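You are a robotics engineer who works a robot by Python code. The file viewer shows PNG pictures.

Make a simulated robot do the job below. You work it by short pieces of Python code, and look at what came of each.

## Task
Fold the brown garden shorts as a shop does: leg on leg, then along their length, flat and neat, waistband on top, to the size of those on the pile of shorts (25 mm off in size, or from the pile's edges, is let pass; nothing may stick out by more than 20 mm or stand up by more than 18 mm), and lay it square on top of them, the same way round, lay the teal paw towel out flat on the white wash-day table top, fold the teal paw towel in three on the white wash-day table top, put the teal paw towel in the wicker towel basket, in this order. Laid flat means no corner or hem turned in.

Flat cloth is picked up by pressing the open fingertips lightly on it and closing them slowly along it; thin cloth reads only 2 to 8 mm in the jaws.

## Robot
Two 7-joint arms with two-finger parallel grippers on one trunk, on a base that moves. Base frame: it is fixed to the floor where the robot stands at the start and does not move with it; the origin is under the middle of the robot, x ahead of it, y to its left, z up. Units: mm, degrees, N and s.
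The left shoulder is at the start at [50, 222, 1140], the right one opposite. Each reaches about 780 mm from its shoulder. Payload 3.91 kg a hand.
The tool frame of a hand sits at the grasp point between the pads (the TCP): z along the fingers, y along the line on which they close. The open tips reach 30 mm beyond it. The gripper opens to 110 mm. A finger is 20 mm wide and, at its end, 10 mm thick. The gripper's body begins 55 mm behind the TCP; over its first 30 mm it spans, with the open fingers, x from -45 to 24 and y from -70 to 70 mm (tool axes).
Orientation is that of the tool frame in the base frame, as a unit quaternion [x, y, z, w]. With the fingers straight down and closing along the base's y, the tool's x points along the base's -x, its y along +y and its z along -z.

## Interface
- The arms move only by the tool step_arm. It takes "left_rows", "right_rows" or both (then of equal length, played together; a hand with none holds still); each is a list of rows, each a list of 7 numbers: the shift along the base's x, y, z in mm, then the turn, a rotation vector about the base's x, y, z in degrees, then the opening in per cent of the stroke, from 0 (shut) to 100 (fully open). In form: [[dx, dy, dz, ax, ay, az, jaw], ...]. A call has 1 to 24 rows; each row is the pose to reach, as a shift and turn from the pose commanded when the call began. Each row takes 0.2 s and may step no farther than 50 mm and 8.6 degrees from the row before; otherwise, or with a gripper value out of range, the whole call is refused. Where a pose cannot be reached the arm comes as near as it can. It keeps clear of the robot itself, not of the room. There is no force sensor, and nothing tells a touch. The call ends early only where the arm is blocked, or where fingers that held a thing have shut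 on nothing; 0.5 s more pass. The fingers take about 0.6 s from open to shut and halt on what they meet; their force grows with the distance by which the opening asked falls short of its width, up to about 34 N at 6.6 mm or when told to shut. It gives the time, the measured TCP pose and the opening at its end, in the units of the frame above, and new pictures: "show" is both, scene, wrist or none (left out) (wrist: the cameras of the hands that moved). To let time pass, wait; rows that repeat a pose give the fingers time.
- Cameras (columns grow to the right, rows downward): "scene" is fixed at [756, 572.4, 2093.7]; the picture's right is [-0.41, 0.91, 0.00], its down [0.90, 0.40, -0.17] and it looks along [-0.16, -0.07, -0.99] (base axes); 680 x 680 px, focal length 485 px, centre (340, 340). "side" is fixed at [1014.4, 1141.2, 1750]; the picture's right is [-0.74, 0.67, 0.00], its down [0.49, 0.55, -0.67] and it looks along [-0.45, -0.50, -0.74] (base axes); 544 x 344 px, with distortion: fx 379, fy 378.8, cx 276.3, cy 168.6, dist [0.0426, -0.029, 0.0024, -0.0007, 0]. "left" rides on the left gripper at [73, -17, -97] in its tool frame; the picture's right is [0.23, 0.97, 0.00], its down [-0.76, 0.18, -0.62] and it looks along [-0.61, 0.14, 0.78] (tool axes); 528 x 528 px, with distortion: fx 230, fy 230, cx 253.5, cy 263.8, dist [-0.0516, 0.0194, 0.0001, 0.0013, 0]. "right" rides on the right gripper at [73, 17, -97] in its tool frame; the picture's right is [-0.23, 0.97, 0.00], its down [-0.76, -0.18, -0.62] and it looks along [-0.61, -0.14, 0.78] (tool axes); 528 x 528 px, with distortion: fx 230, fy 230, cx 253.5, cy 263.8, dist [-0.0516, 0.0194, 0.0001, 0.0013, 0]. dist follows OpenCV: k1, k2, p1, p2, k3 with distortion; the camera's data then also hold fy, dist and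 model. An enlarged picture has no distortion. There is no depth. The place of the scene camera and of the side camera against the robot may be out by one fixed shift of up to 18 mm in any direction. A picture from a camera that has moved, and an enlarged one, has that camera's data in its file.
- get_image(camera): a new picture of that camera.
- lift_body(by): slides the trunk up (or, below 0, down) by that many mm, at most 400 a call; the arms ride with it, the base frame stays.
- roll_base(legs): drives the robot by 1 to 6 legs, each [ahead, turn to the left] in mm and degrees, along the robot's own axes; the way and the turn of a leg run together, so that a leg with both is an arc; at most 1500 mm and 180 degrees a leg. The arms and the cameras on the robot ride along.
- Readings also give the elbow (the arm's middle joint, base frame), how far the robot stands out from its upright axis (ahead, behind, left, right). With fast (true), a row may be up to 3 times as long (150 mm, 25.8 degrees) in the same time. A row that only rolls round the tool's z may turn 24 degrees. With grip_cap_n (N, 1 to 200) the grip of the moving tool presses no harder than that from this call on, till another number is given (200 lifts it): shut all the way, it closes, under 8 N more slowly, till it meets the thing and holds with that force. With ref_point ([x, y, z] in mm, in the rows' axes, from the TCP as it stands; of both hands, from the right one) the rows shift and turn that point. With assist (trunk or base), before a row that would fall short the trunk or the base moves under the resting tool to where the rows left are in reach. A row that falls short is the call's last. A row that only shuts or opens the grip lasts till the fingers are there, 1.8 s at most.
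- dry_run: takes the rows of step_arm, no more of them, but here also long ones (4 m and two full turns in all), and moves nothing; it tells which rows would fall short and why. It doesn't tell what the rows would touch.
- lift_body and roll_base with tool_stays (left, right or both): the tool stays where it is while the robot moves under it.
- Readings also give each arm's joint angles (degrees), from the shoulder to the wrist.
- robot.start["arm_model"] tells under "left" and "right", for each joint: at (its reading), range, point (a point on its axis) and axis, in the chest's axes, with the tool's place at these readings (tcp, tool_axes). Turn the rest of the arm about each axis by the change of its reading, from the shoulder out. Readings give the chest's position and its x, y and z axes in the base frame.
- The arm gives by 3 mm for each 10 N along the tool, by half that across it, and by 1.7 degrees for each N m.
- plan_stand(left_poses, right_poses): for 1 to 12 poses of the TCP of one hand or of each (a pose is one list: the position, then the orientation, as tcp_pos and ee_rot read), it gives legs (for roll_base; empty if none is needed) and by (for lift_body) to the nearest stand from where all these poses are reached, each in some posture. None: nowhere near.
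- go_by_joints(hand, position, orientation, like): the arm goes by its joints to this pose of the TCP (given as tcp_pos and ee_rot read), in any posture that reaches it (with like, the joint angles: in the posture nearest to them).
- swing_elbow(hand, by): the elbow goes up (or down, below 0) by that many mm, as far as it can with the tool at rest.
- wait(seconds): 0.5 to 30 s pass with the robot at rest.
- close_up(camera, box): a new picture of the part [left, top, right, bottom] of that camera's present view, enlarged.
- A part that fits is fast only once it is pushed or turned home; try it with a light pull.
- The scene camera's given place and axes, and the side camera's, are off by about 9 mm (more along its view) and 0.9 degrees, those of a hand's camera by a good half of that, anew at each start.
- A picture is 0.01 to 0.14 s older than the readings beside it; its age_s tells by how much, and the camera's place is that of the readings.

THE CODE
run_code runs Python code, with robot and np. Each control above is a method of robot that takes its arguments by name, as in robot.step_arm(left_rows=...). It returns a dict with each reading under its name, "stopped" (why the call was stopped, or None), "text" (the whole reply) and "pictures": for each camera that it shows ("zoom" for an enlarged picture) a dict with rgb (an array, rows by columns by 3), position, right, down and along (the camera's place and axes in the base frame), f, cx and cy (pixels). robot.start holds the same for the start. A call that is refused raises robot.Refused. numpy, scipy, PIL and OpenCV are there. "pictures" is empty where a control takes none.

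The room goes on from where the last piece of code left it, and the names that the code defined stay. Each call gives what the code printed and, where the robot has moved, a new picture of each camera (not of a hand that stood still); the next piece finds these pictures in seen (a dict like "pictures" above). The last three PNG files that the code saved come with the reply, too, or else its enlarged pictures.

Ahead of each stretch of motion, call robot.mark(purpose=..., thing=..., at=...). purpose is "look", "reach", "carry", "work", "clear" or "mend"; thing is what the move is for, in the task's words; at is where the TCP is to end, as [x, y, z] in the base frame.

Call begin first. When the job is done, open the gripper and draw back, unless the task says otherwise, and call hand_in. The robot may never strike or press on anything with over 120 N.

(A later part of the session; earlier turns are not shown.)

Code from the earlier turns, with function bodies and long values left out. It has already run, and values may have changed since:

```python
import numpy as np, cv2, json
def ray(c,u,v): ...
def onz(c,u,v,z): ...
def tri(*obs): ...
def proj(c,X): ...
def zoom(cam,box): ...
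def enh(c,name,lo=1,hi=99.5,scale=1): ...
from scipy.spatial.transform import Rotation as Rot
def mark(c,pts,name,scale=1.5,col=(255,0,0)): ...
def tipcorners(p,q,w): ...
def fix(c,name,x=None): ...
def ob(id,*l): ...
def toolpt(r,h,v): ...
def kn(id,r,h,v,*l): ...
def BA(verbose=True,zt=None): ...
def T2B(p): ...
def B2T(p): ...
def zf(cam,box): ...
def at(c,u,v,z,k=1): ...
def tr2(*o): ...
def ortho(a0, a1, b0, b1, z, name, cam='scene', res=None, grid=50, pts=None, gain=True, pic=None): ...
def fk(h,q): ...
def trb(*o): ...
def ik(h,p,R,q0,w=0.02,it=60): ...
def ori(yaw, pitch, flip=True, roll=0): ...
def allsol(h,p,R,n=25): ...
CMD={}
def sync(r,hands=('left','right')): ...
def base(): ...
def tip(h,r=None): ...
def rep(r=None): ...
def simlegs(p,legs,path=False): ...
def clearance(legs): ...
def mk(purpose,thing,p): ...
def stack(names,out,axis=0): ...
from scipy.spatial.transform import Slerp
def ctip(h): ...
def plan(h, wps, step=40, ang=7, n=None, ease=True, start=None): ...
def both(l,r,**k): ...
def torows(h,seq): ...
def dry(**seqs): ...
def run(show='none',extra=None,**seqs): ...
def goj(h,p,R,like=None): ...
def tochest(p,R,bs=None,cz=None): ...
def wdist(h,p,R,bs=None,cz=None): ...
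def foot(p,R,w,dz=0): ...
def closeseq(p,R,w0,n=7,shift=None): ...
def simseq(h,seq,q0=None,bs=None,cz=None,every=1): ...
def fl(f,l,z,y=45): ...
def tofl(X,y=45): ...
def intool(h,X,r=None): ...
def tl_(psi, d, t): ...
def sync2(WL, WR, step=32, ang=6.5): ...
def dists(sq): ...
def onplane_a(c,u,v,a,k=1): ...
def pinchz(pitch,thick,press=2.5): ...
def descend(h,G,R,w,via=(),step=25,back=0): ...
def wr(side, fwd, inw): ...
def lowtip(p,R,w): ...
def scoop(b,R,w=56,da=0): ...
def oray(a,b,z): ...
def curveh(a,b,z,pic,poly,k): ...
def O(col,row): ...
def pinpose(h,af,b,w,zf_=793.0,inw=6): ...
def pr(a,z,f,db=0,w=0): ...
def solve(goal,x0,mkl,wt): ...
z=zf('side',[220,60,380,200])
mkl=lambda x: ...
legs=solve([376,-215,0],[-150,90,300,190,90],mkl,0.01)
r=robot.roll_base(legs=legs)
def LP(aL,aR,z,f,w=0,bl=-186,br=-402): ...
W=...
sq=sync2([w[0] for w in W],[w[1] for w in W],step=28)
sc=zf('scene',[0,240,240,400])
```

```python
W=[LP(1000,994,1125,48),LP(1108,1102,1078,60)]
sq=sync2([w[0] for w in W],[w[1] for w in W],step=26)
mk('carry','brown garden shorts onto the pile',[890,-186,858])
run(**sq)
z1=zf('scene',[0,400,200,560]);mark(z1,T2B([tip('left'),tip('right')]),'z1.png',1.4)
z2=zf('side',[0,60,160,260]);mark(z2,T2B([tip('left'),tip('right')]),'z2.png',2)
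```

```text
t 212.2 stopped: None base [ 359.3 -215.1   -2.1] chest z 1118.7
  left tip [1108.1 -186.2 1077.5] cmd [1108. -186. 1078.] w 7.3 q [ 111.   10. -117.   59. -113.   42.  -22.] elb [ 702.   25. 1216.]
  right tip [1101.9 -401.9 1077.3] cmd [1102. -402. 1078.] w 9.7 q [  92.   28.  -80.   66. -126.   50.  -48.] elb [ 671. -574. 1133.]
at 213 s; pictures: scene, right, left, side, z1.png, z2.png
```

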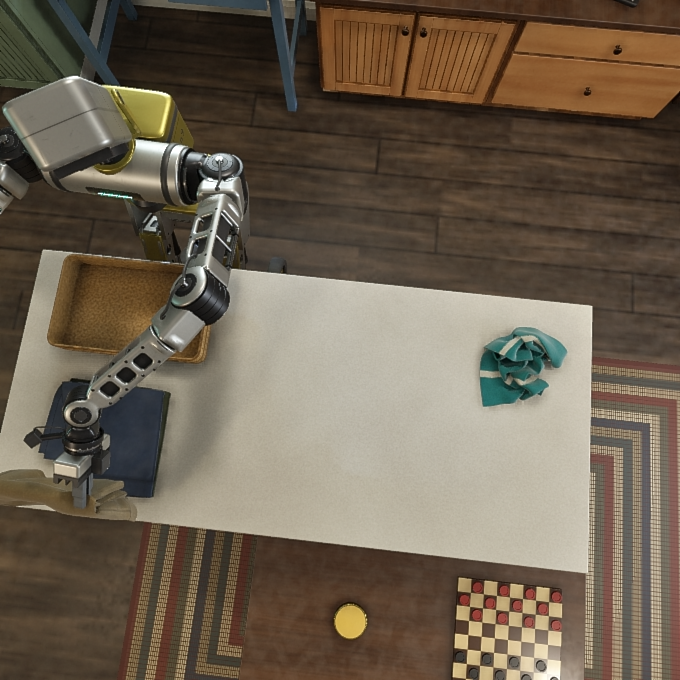

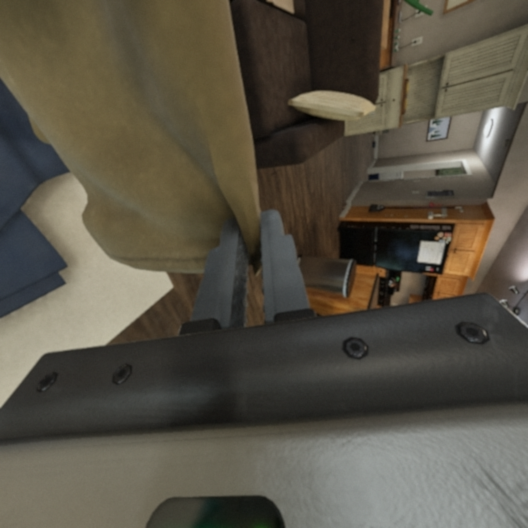

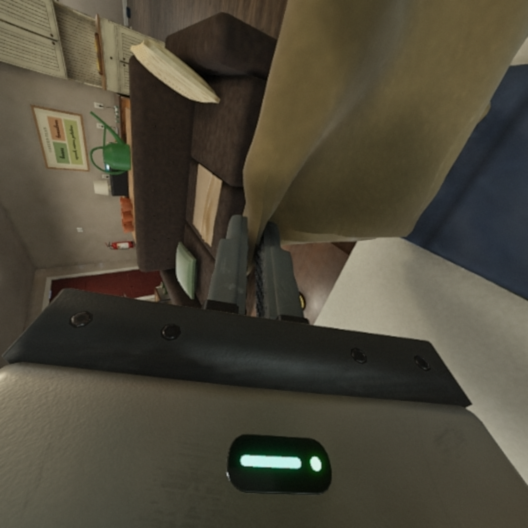

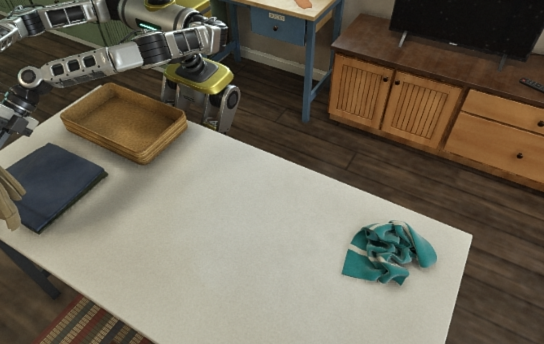

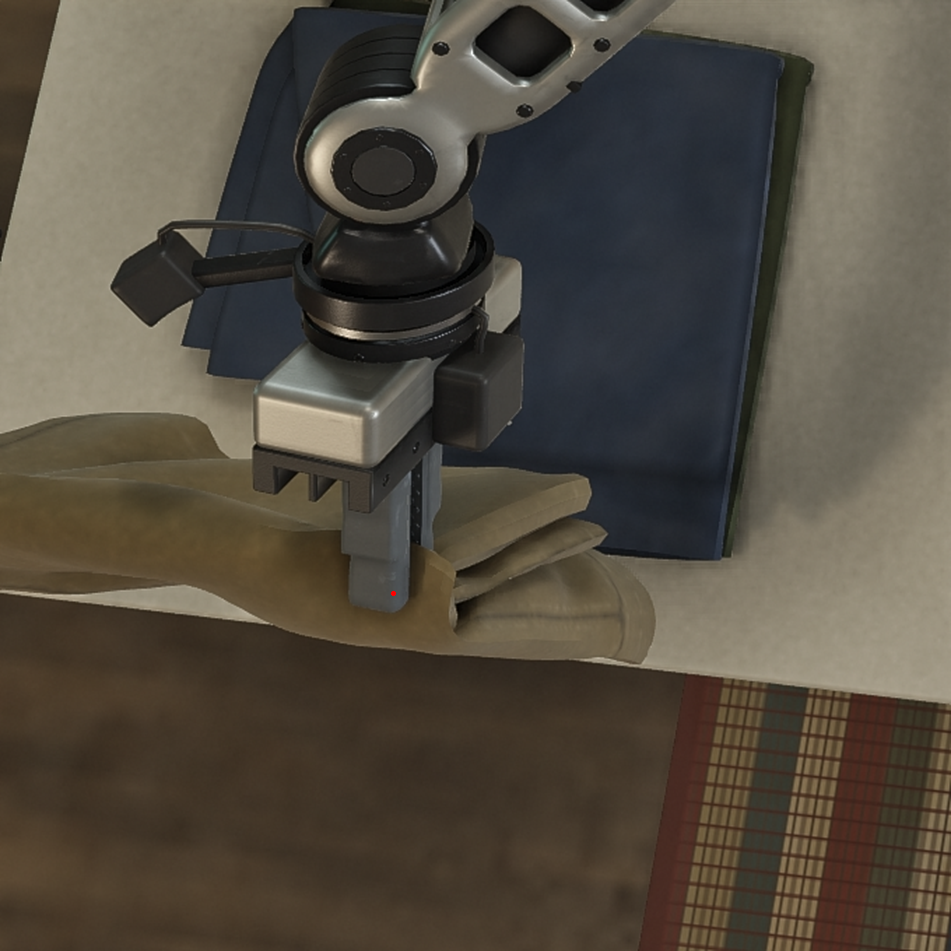

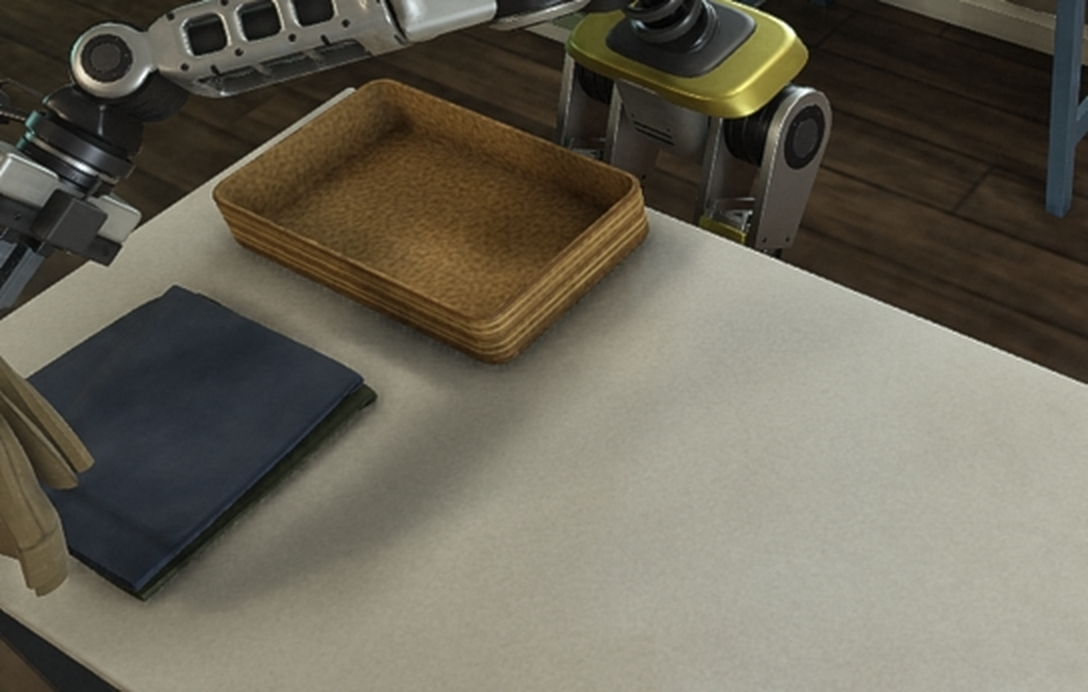

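```python
print(tr2((z1,645,661,1.4),(z2,42,595,2)))
print(tr2((z1,653,610,1.4),(z2,66,575,2)))
print(tr2((z1,589,487,1.4),(z2,92,462,2)))
print(tr2((z1,604,536,1.4),(z2,77,484,2)))
print('top edge',at(z1,457,570,1090,1.4),at(z1,457,630,1075,1.4))
rl=fix(seen['right'],'right');print('leg outer',tr2((z1,205,420,1.4),(rl,85,212,1)))
```

```text
(array([1179. , -170.5,  843.3]), [3.2, 3.2])
(array([1155.6, -172.8,  840.5]), [4.5, 4.5])
(array([1087.4, -188.9,  903.3]), [2.6, 2.6])
(array([1108.8, -176.1,  906.2]), [2.6, 2.6])
top edge [1093.5 -156.  1090. ] [1120.  -158.5 1075. ]
leg outer (array([1075.9, -377.7,  914.3]), [3.5, 3.5])
at 213 s; pictures: none, as the robot has not moved
```

```python
W=[LP(1094,1088,1040,57),LP(1078,1072,984,53),LP(1040,1032,952,48),LP(985,976,905,42),LP(940,930,862,36),LP(912,901,834,31)]
sq=sync2([w[0] for w in W],[w[1] for w in W],step=20)
t=dry(**sq);assert 'every row' in t
run(**sq)
_=ortho(780,1200,-520,-80,825,'o.png',res=0.45)
z2=zf('side',[0,100,140,250]);mark(z2,T2B([tip('left'),tip('right')]),'z2.png',2)
```

```text
dry: every row is in reach
t 220.0 stopped: None base [ 359.3 -215.1   -2.1] chest z 1118.3
  left tip [ 912.5 -185.7  834.4] cmd [ 912. -186.  834.] w 7.3 q [ 101.   19. -124.   95. -118.   50.    3.] elb [ 707.   71. 1164.]
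  right tip [ 900.9 -401.9  833.9] cmd [ 901. -402.  834.] w 9.7 q [  75.   46.  -88.  103. -127.   62.  -29.] elb [ 611. -649. 1060.]
o.png a=1200-0.450*row, b=-80-0.450*col
at 220 s; pictures: scene, right, left, side, o.png, z2.png
```

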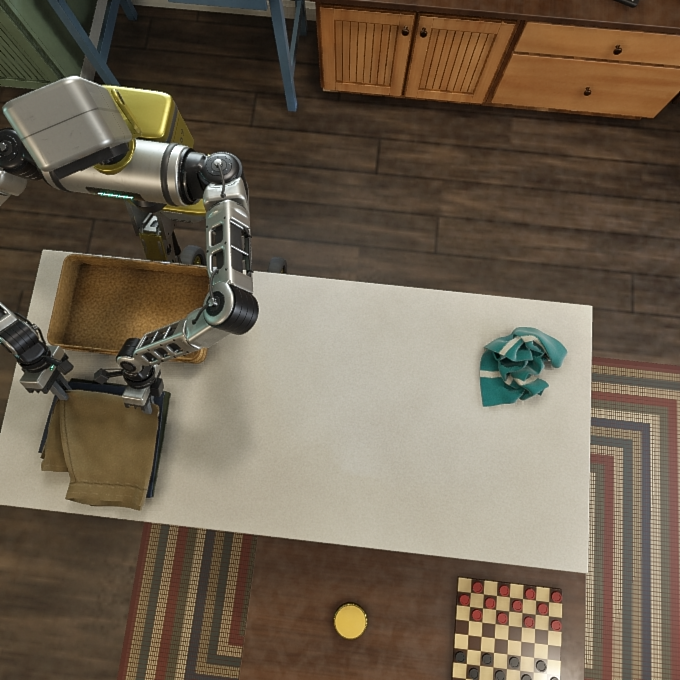

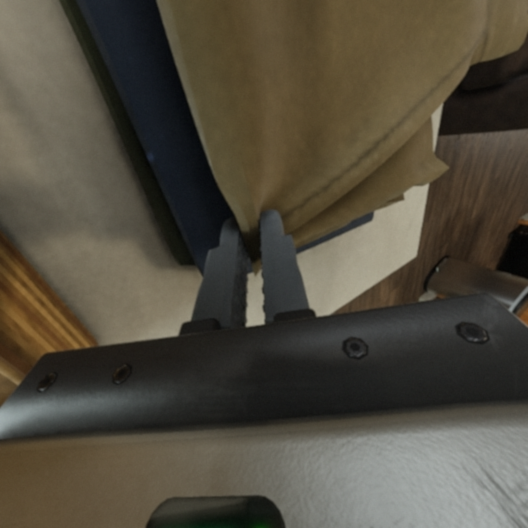

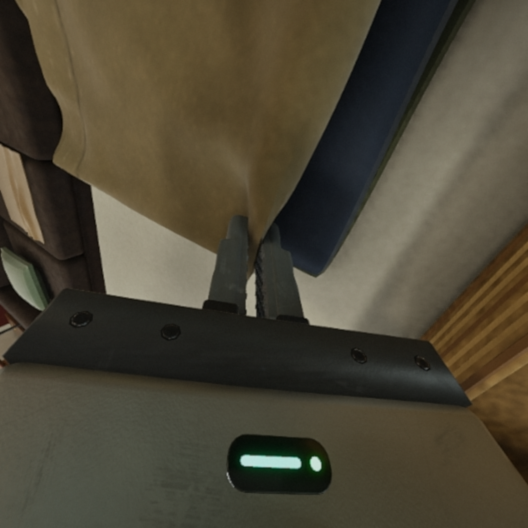

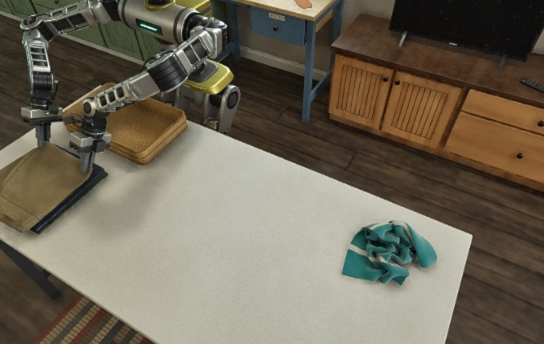

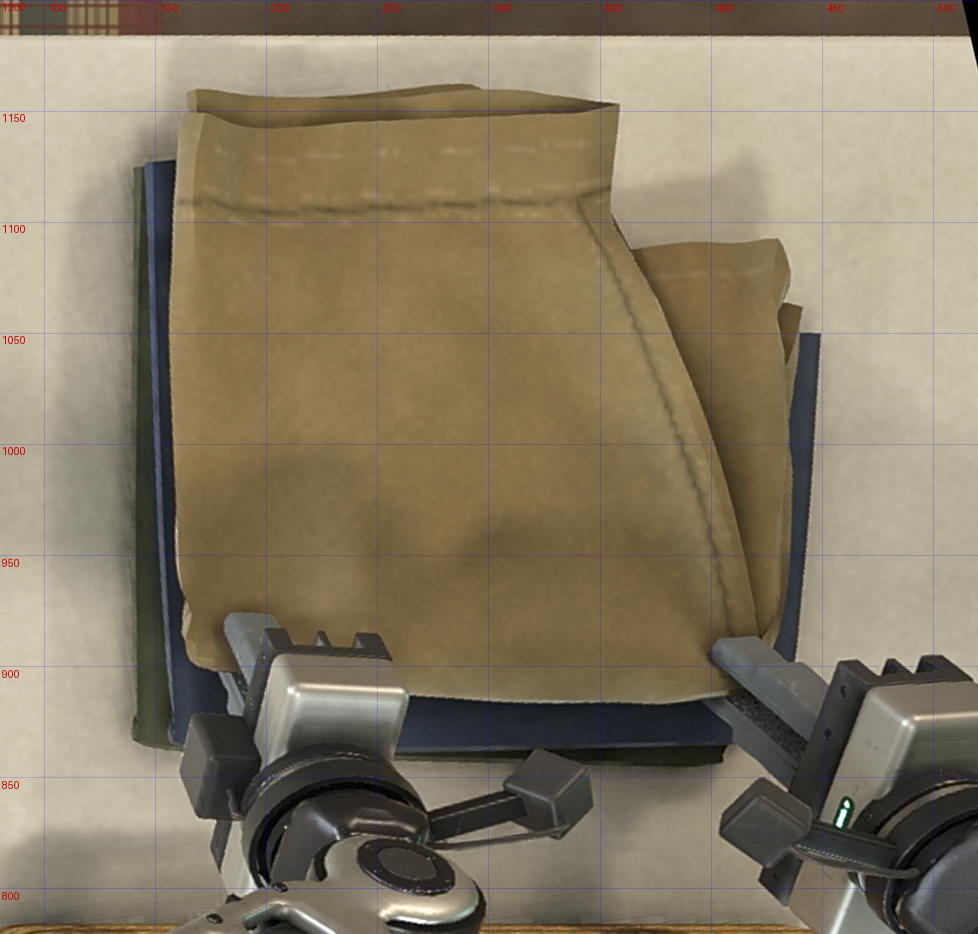

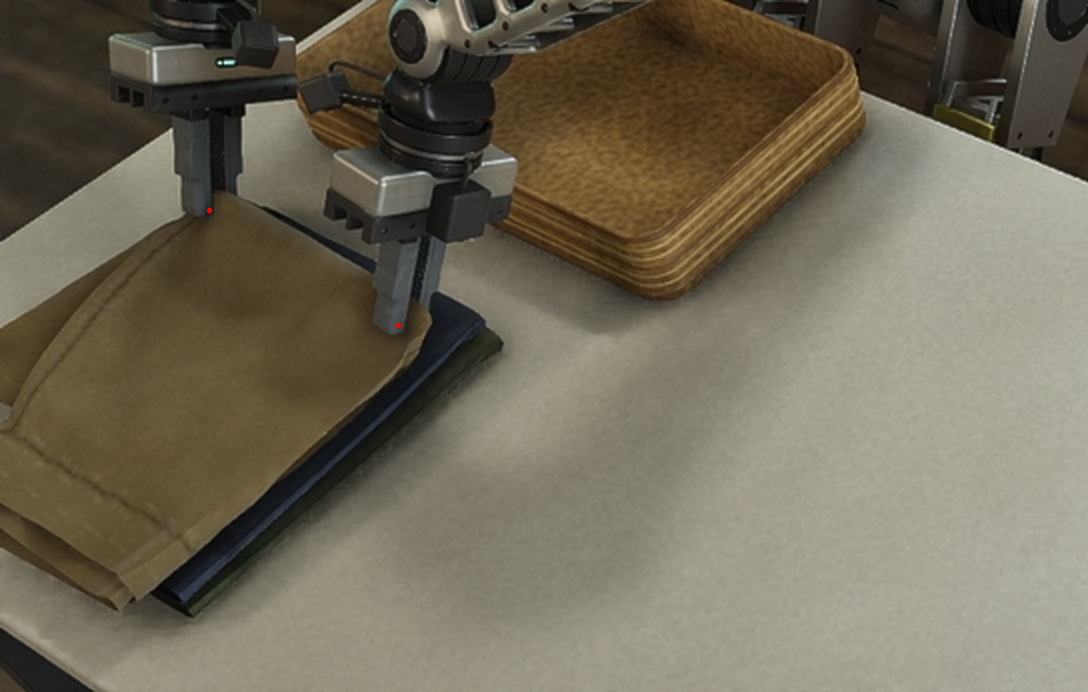

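```python
W=[LP(892,881,829,25)]
sq=sync2([w[0] for w in W],[w[1] for w in W],step=7,ang=2)
run(**sq)
_=ortho(780,1200,-520,-80,820,'o.png',res=0.45)
z2=zf('side',[0,100,140,250]);mark(z2,T2B([tip('left'),tip('right')]),'z2.png',2)
```

```text
t 221.5 stopped: None base [ 359.3 -215.1   -2.1] chest z 1118.9
  left tip [ 892.2 -185.6  830.4] cmd [ 892. -186.  829.] w 7.3 q [ 102.   19. -122.   96. -110.   51.   -2.] elb [ 706.   73. 1166.]
  right tip [ 881.1 -401.5  829.3] cmd [ 881. -402.  829.] w 9.5 q [  76.   46.  -90.  103. -120.   65.  -30.] elb [ 613. -650. 1067.]
o.png a=1200-0.450*row, b=-80-0.450*col
at 222 s; pictures: scene, right, left, side, o.png, z2.png
```

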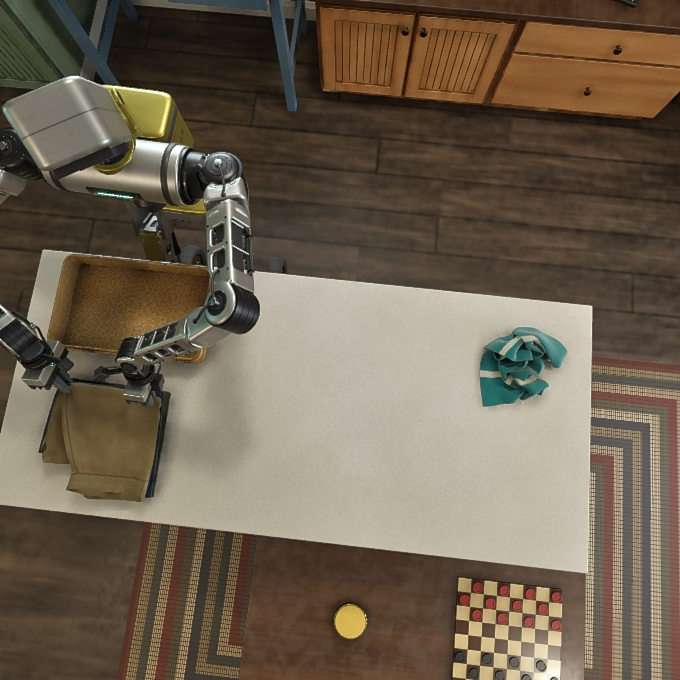

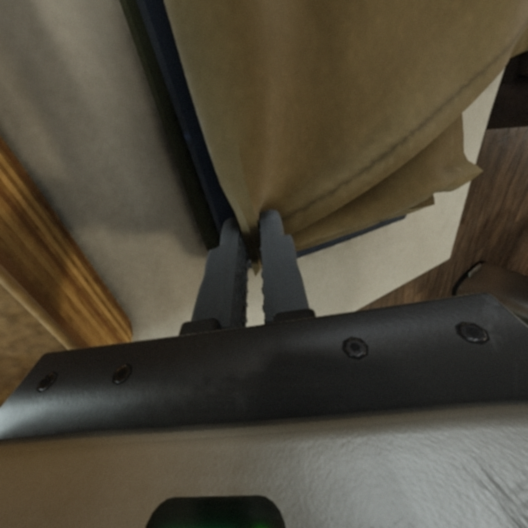

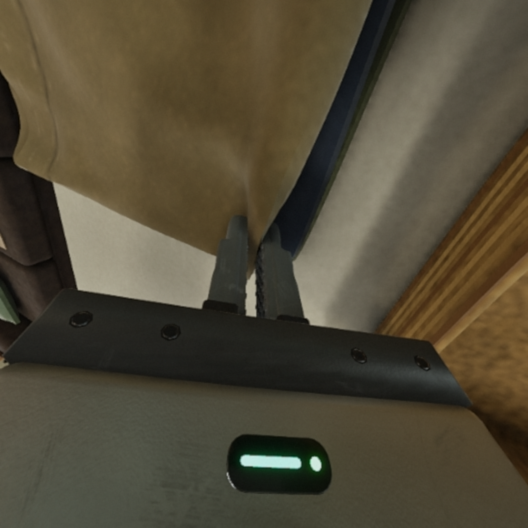

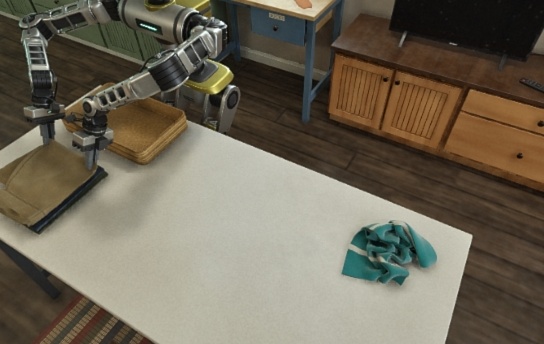

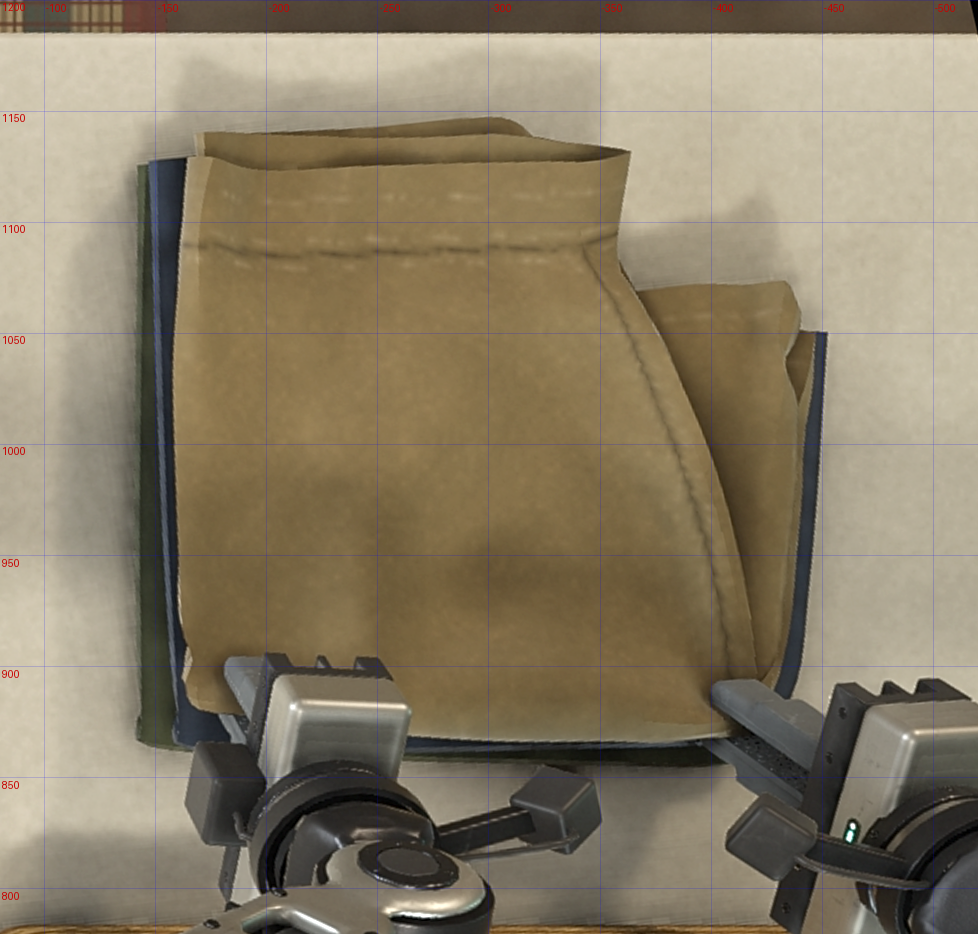

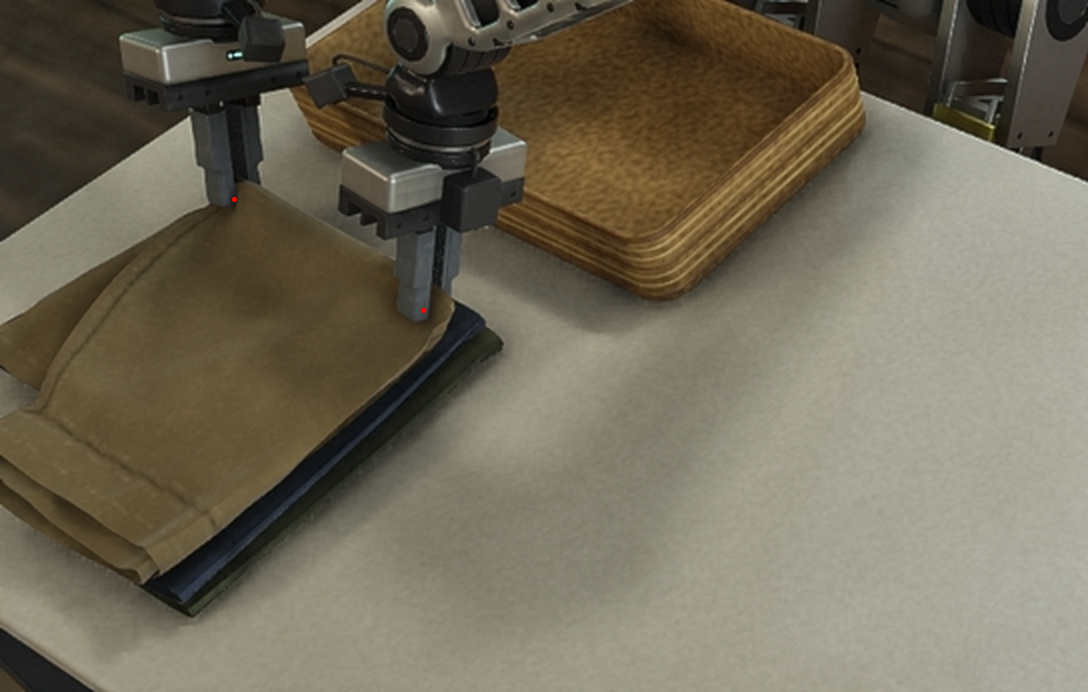

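```python
W=[LP(884,878,829,23,bl=-184,br=-400)]
sq=sync2([w[0] for w in W],[w[1] for w in W],step=4,ang=2);run(**sq)
mk('clear','brown garden shorts',[850,-184,930])
W=[LP(882,876,831,20,28,bl=-184,br=-400),LP(872,866,835,15,62,bl=-184,br=-400),LP(864,858,848,14,74,bl=-184,br=-400),LP(852,846,905,14,74,bl=-184,br=-400)]
out={h:[] for h in('left','right')}
cur={h:(ctip(h),CMD[h][1],12.) for h in out}
for wp,n in zip(W,(2,3,2,3)):
    for h,w in zip(('left','right'),wp):
        out[h]+= [(cur[h][0]+(np.array(w[0])-cur[h][0])*(i+1)/n, Slerp([0,1],Rot.concatenate([cur[h][1],w[1]]))((i+1)/n), cur[h][2]+(w[2]-cur[h][2])*(i+1)/n) for i in range(n)]
        cur[h]=(np.array(w[0],float),w[1],w[2])
run(**out)
_=ortho(780,1200,-520,-80,820,'o.png',res=0.45)
z2=zf('side',[0,120,120,240]);enh(z2,'z2.png',scale=2)
```

```text
t 222.8 stopped: None base [ 359.3 -215.1   -2.1] chest z 1118.9
  left tip [ 884.2 -183.9  830.5] cmd [ 884. -184.  829.] w 7.3 q [ 102.   20. -122.   96. -107.   51.   -4.] elb [ 705.   78. 1167.]
  right tip [ 877.8 -399.7  829.1] cmd [ 878. -400.  829.] w 9.5 q [  77.   45.  -89.  102. -118.   66.  -32.] elb [ 614. -648. 1067.]
t 225.4 stopped: None base [ 359.3 -215.1   -2.1] chest z 1119.1
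  left tip [ 851.9 -183.5  905.3] cmd [ 852. -184.  905.] w 74.5 q [ 110.   23. -115.   99.  -87.   61.  -15.] elb [ 691.   94. 1205.]
  right tip [ 845.6 -400.2  904.9] cmd [ 846. -400.  905.] w 74.5 q [  85.   46.  -84.  105. -101.   80.  -34.] elb [ 616. -652. 1102.]
o.png a=1200-0.450*row, b=-80-0.450*col
at 225 s; pictures: scene, right, left, side, o.png, z2.png
```

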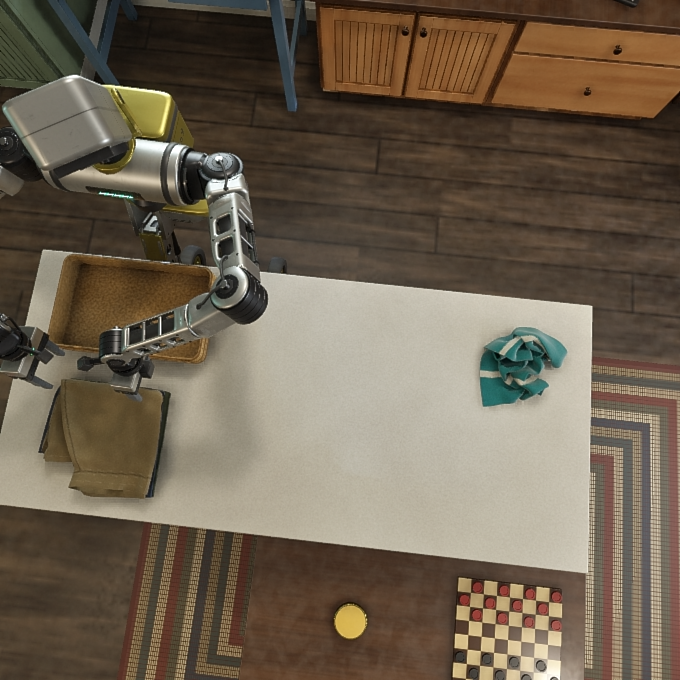

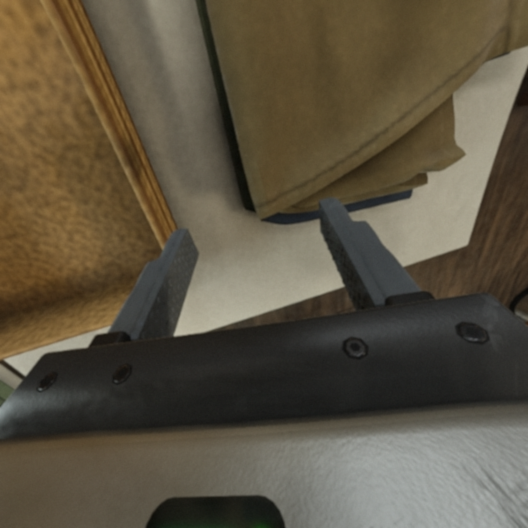

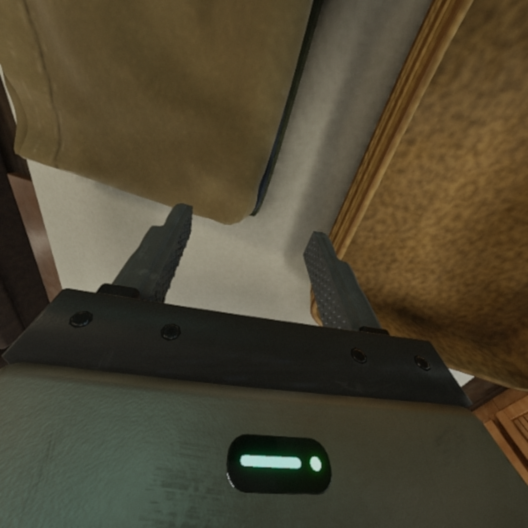

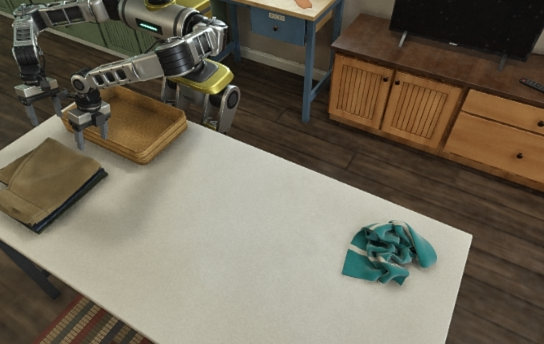

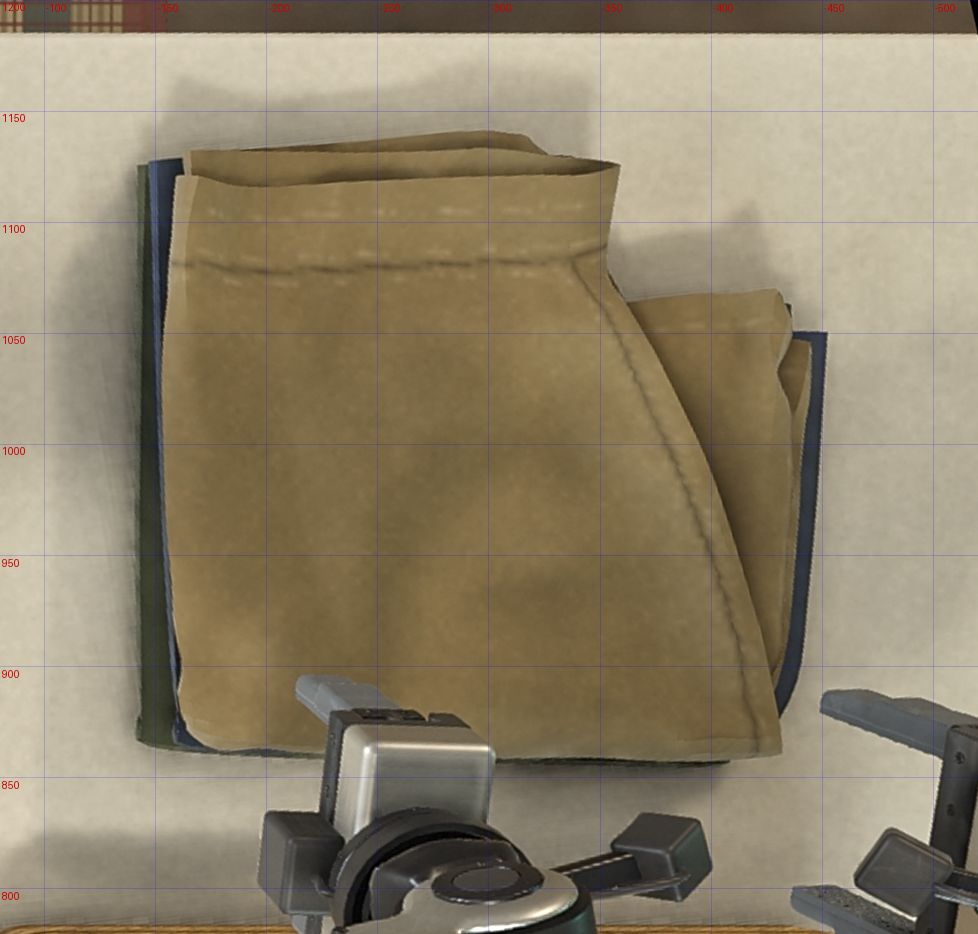

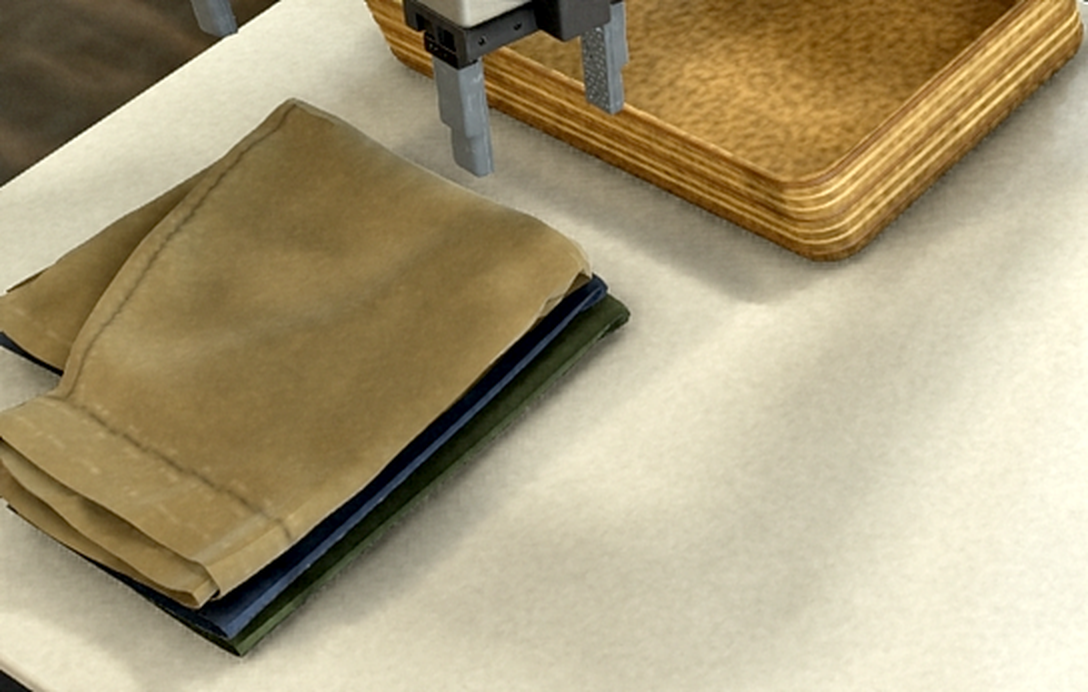

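```python
zs=zf('scene',[30,370,180,520]);enh(zs,'zs.png',scale=1.5)
zl=zf('left',[0,0,330,260]);enh(zl,'zl.png',scale=1.5)
zr=zf('right',[190,0,528,260]);enh(zr,'zr.png',scale=1.5)
print(zs['rgb'].shape,zl['rgb'].shape,zr['rgb'].shape)
```

```text
(680, 680, 3) (528, 528, 3) (528, 528, 3)
at 225 s; pictures: zs.png, zl.png, zr.png
```

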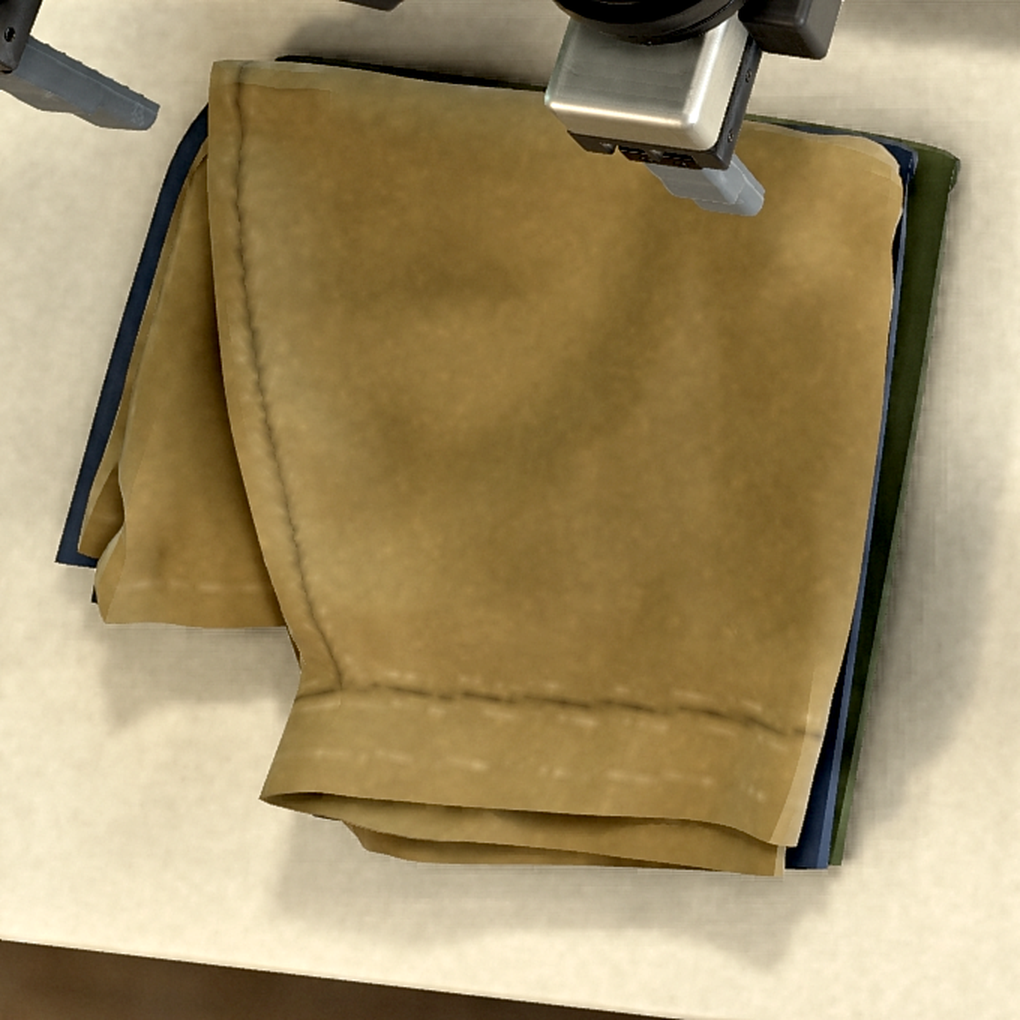

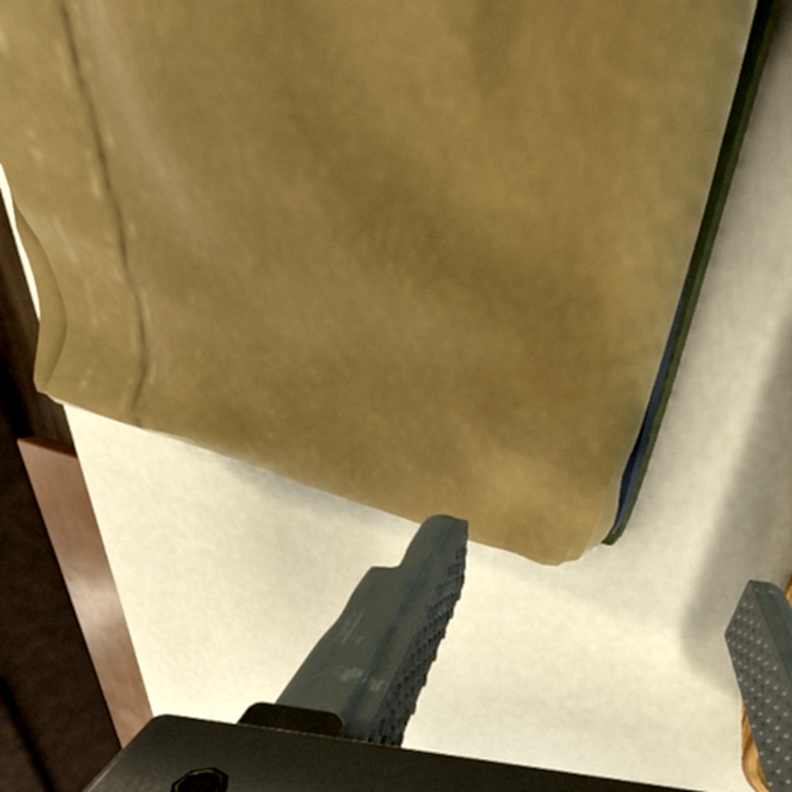

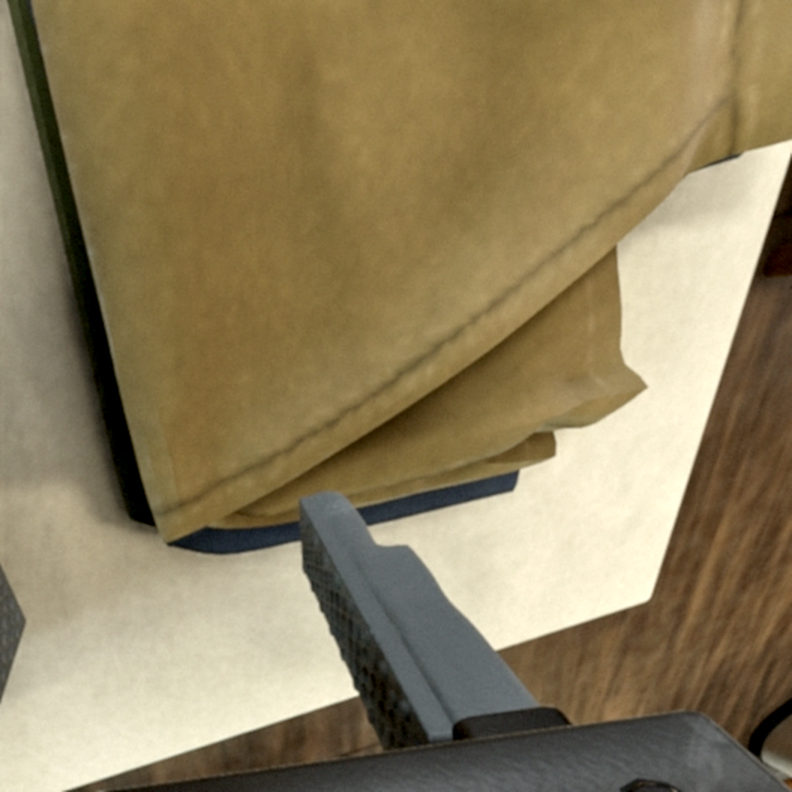

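```python
print('blue corner',tr2((zs,57,561,1.5),(zr,514,489,1.5)))
print('blue far-left',tr2((zs,826,867,1.5),(z2,230,640,2)))
print('seam junction',tr2((zs,341,686,1.5),(zr,733,92,1.5),(z2,65,398,2)))
print('waist seam left',tr2((zs,800,734,1.5),(z2,281,521,2)))
print('waist left corner',tr2((zs,774,841,1.5),(z2,203,567,2)))
print('fold right corner',tr2((zs,213,61,1.5),(zr,168,543,1.5),(z2,293,98,2)))
print('leg corner',tr2((zs,105,622,1.5),(zr,647,386,1.5)))
# height of the side seam: intersect scene rays with the seam curve seen from the right hand
def curve_z(pa,ptsa,ka,pb,ptsb,kb):
    B=np.array(ptsb,float)/kb;t=np.linspace(0,len(B)-1,400);Bc=np.stack([np.interp(t,range(len(B)),B[:,i]) for i in(0,1)],1)
    for u,v in ptsa:
        best=[]
        for z in np.arange(795,865,.5):
            X=onz(pa,u/ka,v/ka,z);q=proj(pb,np.array([X]))[0];best.append((np.linalg.norm(Bc-q,axis=1).min(),z,B2T(X)))
        e,z,X=min(best,key=lambda x:x[0]);print(X.round(),round(e,1))
curve_z(zs,[(238,100),(240,140),(240,190),(246,280),(256,350),(270,430),(288,510),(305,590),(325,650)],1.5,z2,[(290,108),(268,133),(240,158),(205,195),(170,234),(135,277),(105,320),(85,355),(68,393)],2)
print()
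curve_z(zs,[(238,100),(240,140),(240,190),(246,280),(256,350),(270,430),(288,510),(305,590),(325,650)],1.5,zr,[(160,515),(220,485),(280,453),(340,417),(400,375),(460,327),(520,278),(580,228),(640,180),(690,135),(730,95)],1.5)
```

```text
blue corner (array([1052.1, -460.4,  803.5]), [0.9, 0.9])
blue far-left (array([1131.2, -155.7,  795.8]), [0.3, 0.3])
seam junction (array([1081.1, -326.2,  836.8]), [2.0, 1.4, 1.1])
waist seam left (array([1078.9, -159.2,  833.1]), [0.9, 0.9])
waist left corner (array([1117.4, -160.8,  839.6]), [1.0, 1.0])
fold right corner (array([ 862.2, -422.5,  834.7]), [1.2, 1.0, 0.5])
leg corner (array([1066.1, -412.3,  846. ]), [1.2, 1.2])
[ 875. -407.  841.] 0.2
[ 889. -405.  838.] 0.1
[ 908. -401.  839.] 0.1
[ 940. -391.  839.] 0.1
[ 965. -381.  842.] 0.1
[ 993. -369.  844.] 0.1
[1020. -356.  844.] 0.1
[1048. -348.  838.] 0.0
[1069. -339.  832.] 0.1

[ 875. -403.  848.] 0.2
[ 889. -402.  844.] 0.2
[ 908. -397.  845.] 0.1
[ 940. -387.  848.] 0.1
[ 964. -371.  859.] 0.1
[ 991. -358.  864.] 2.9
[1018. -345.  864.] 3.6
[1048. -345.  843.] 7.0
[1071. -344.  822.] 5.3
at 225 s; pictures: none, as the robot has not moved
```

```python
from scipy.ndimage import gaussian_filter as gf
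def avgz(cam,box,n=4):
    ps=[zf(cam,box) for i in range(n)];p=dict(ps[0]);p['rgb']=np.mean([q['rgb'].astype(np.float32) for q in ps],0);return p
def sweep(pics,a0,a1,b0,b1,zs_,res=1.,hp=6,win=12):
    A,B=np.meshgrid(np.arange(a1,a0,-res),np.arange(b1,b0,-res),indexing='ij');S=[]
    G=[np.log(p['rgb'].astype(np.float32).mean(2)+5) for p in pics]
    for z in zs_:
        X=T2B(np.stack([A.ravel(),B.ravel(),np.full(A.size,z)],1));I=[]
        for p,g in zip(pics,G):
            uv=proj(p,X).astype(np.float32)-.5;im=cv2.remap(g,uv[:,0].reshape(A.shape),uv[:,1].reshape(A.shape),cv2.INTER_LINEAR)
            im=gf(im,1.2/res)-gf(im,hp/res);I.append(np.clip(im,-.04,.04))
        S.append(gf(I[0]*I[1],win/res)/np.sqrt(gf(I[0]**2,win/res)*gf(I[1]**2,win/res)+1e-12))
    S=np.array(S);return A,B,np.array(zs_)[S.argmax(0)],S.max(0)
def hmap(p1,p2):
    A,B,Z,C=sweep([p1,p2],850,1140,-450,-150,np.arange(800,862,1.5))
    print('     ',' '.join('%6d'%b for b in B[0,15::25]))
    for i in range(20,A.shape[0],25): print('%5d'%A[i,0],' '.join(('%3d/%.0f '%(z-803,c*10) if c>.3 else '   .  ') for z,c in zip(Z[i,15::25],C[i,15::25])))
p1=avgz('scene',[30,370,180,520]);p2=avgz('side',[0,120,120,240]);hmap(p1,p2)
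z2=zf('side',[0,170,70,240]);enh(z2,'z2.png',scale=2)
z3=zf('side',[50,140,120,210]);enh(z3,'z3.png',scale=2)
```

```text
-165   -190   -215   -240   -265   -290   -315   -340   -365   -390   -415   -440
 1120  48/3   51/4   21/6   22/6   28/8   31/7   -1/3     .      .      .      .      .  
 1095  12/5   22/6   21/8   22/8   24/8   25/8   28/7     .      .      .      .      .  
 1070  25/6   24/7   22/9   21/9   22/9   24/8   27/8   28/4   57/3    6/4     .      .  
 1045  18/7   24/6   24/6   25/6   28/6   28/6   30/7   34/8   36/6   -1/4   27/4     .  
 1020  19/8   25/7   25/7   28/7   28/6   28/5   25/7   31/8   34/8   36/5   49/3     .  
  995  22/8   25/7   27/9   28/7   28/6   27/5   24/8   24/8   36/9   37/8   46/5     .  
  970  24/8   27/7   28/7   30/5   28/3   24/5   24/8   24/8   36/7   36/8   43/5     .  
  945  25/9   30/7   31/7   30/5   27/5   24/8   22/9   22/8   24/6   34/8   34/6     .  
  920  25/8   36/7   34/6   31/5   27/6   25/7   24/8   24/7   25/7   34/5   10/5    7/4 
  895  22/6   36/5   27/3     .      .      .    58/4   58/4     .    33/4   12/4    7/6 
  870  -3/4     .    24/6   34/3     .    58/4   57/6   58/6   57/4     .    31/4   28/5
at 225 s; pictures: z2.png, z3.png
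```

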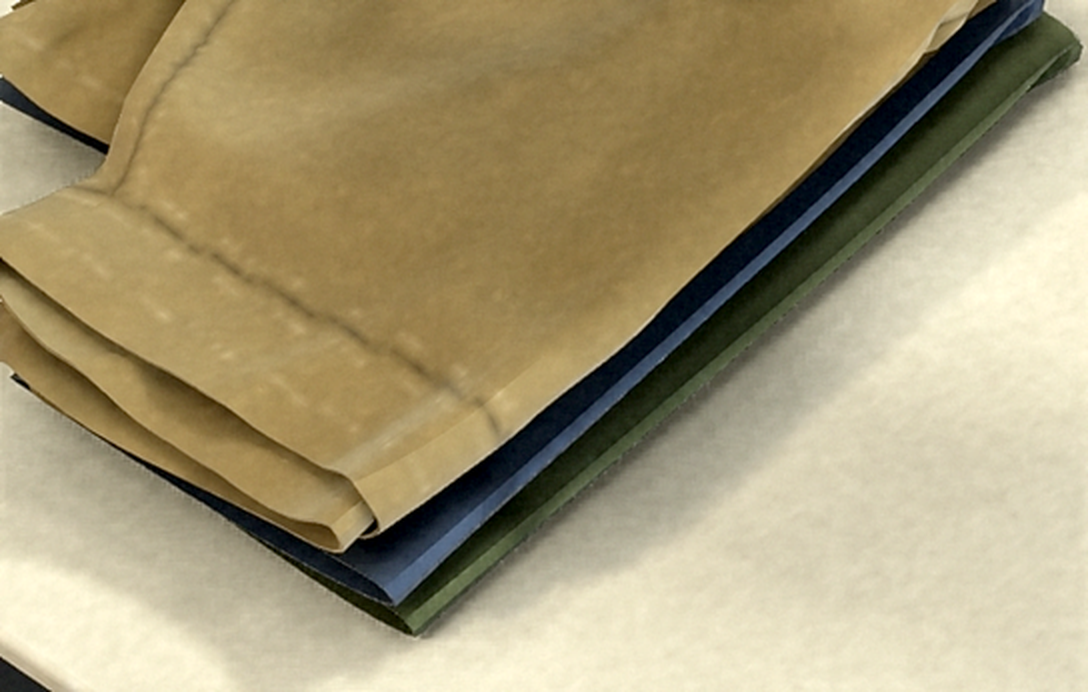

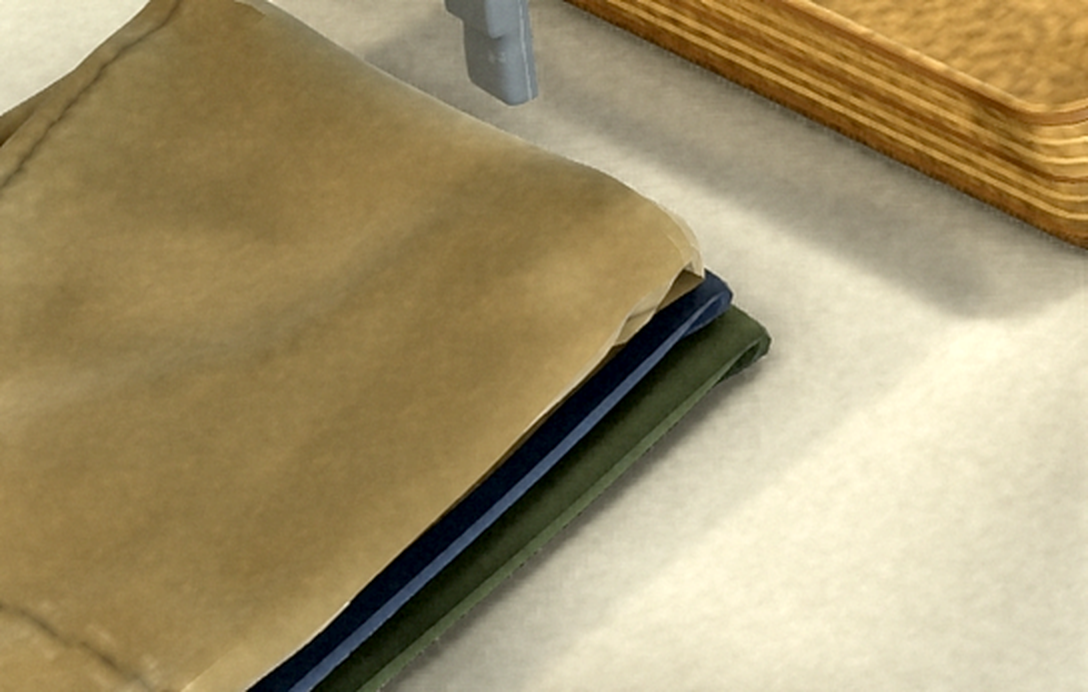

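```python
zr=zf('right',[330,70,480,220]);enh(zr,'zr.png',scale=1.8)
zs=zf('scene',[32,410,92,470]);enh(zs,'zs.png',scale=1.4)
z2=zf('side',[0,140,45,190]);enh(z2,'z2.png',scale=1.8)
```

```text
at 225 s; pictures: zr.png, zs.png, z2.png
```

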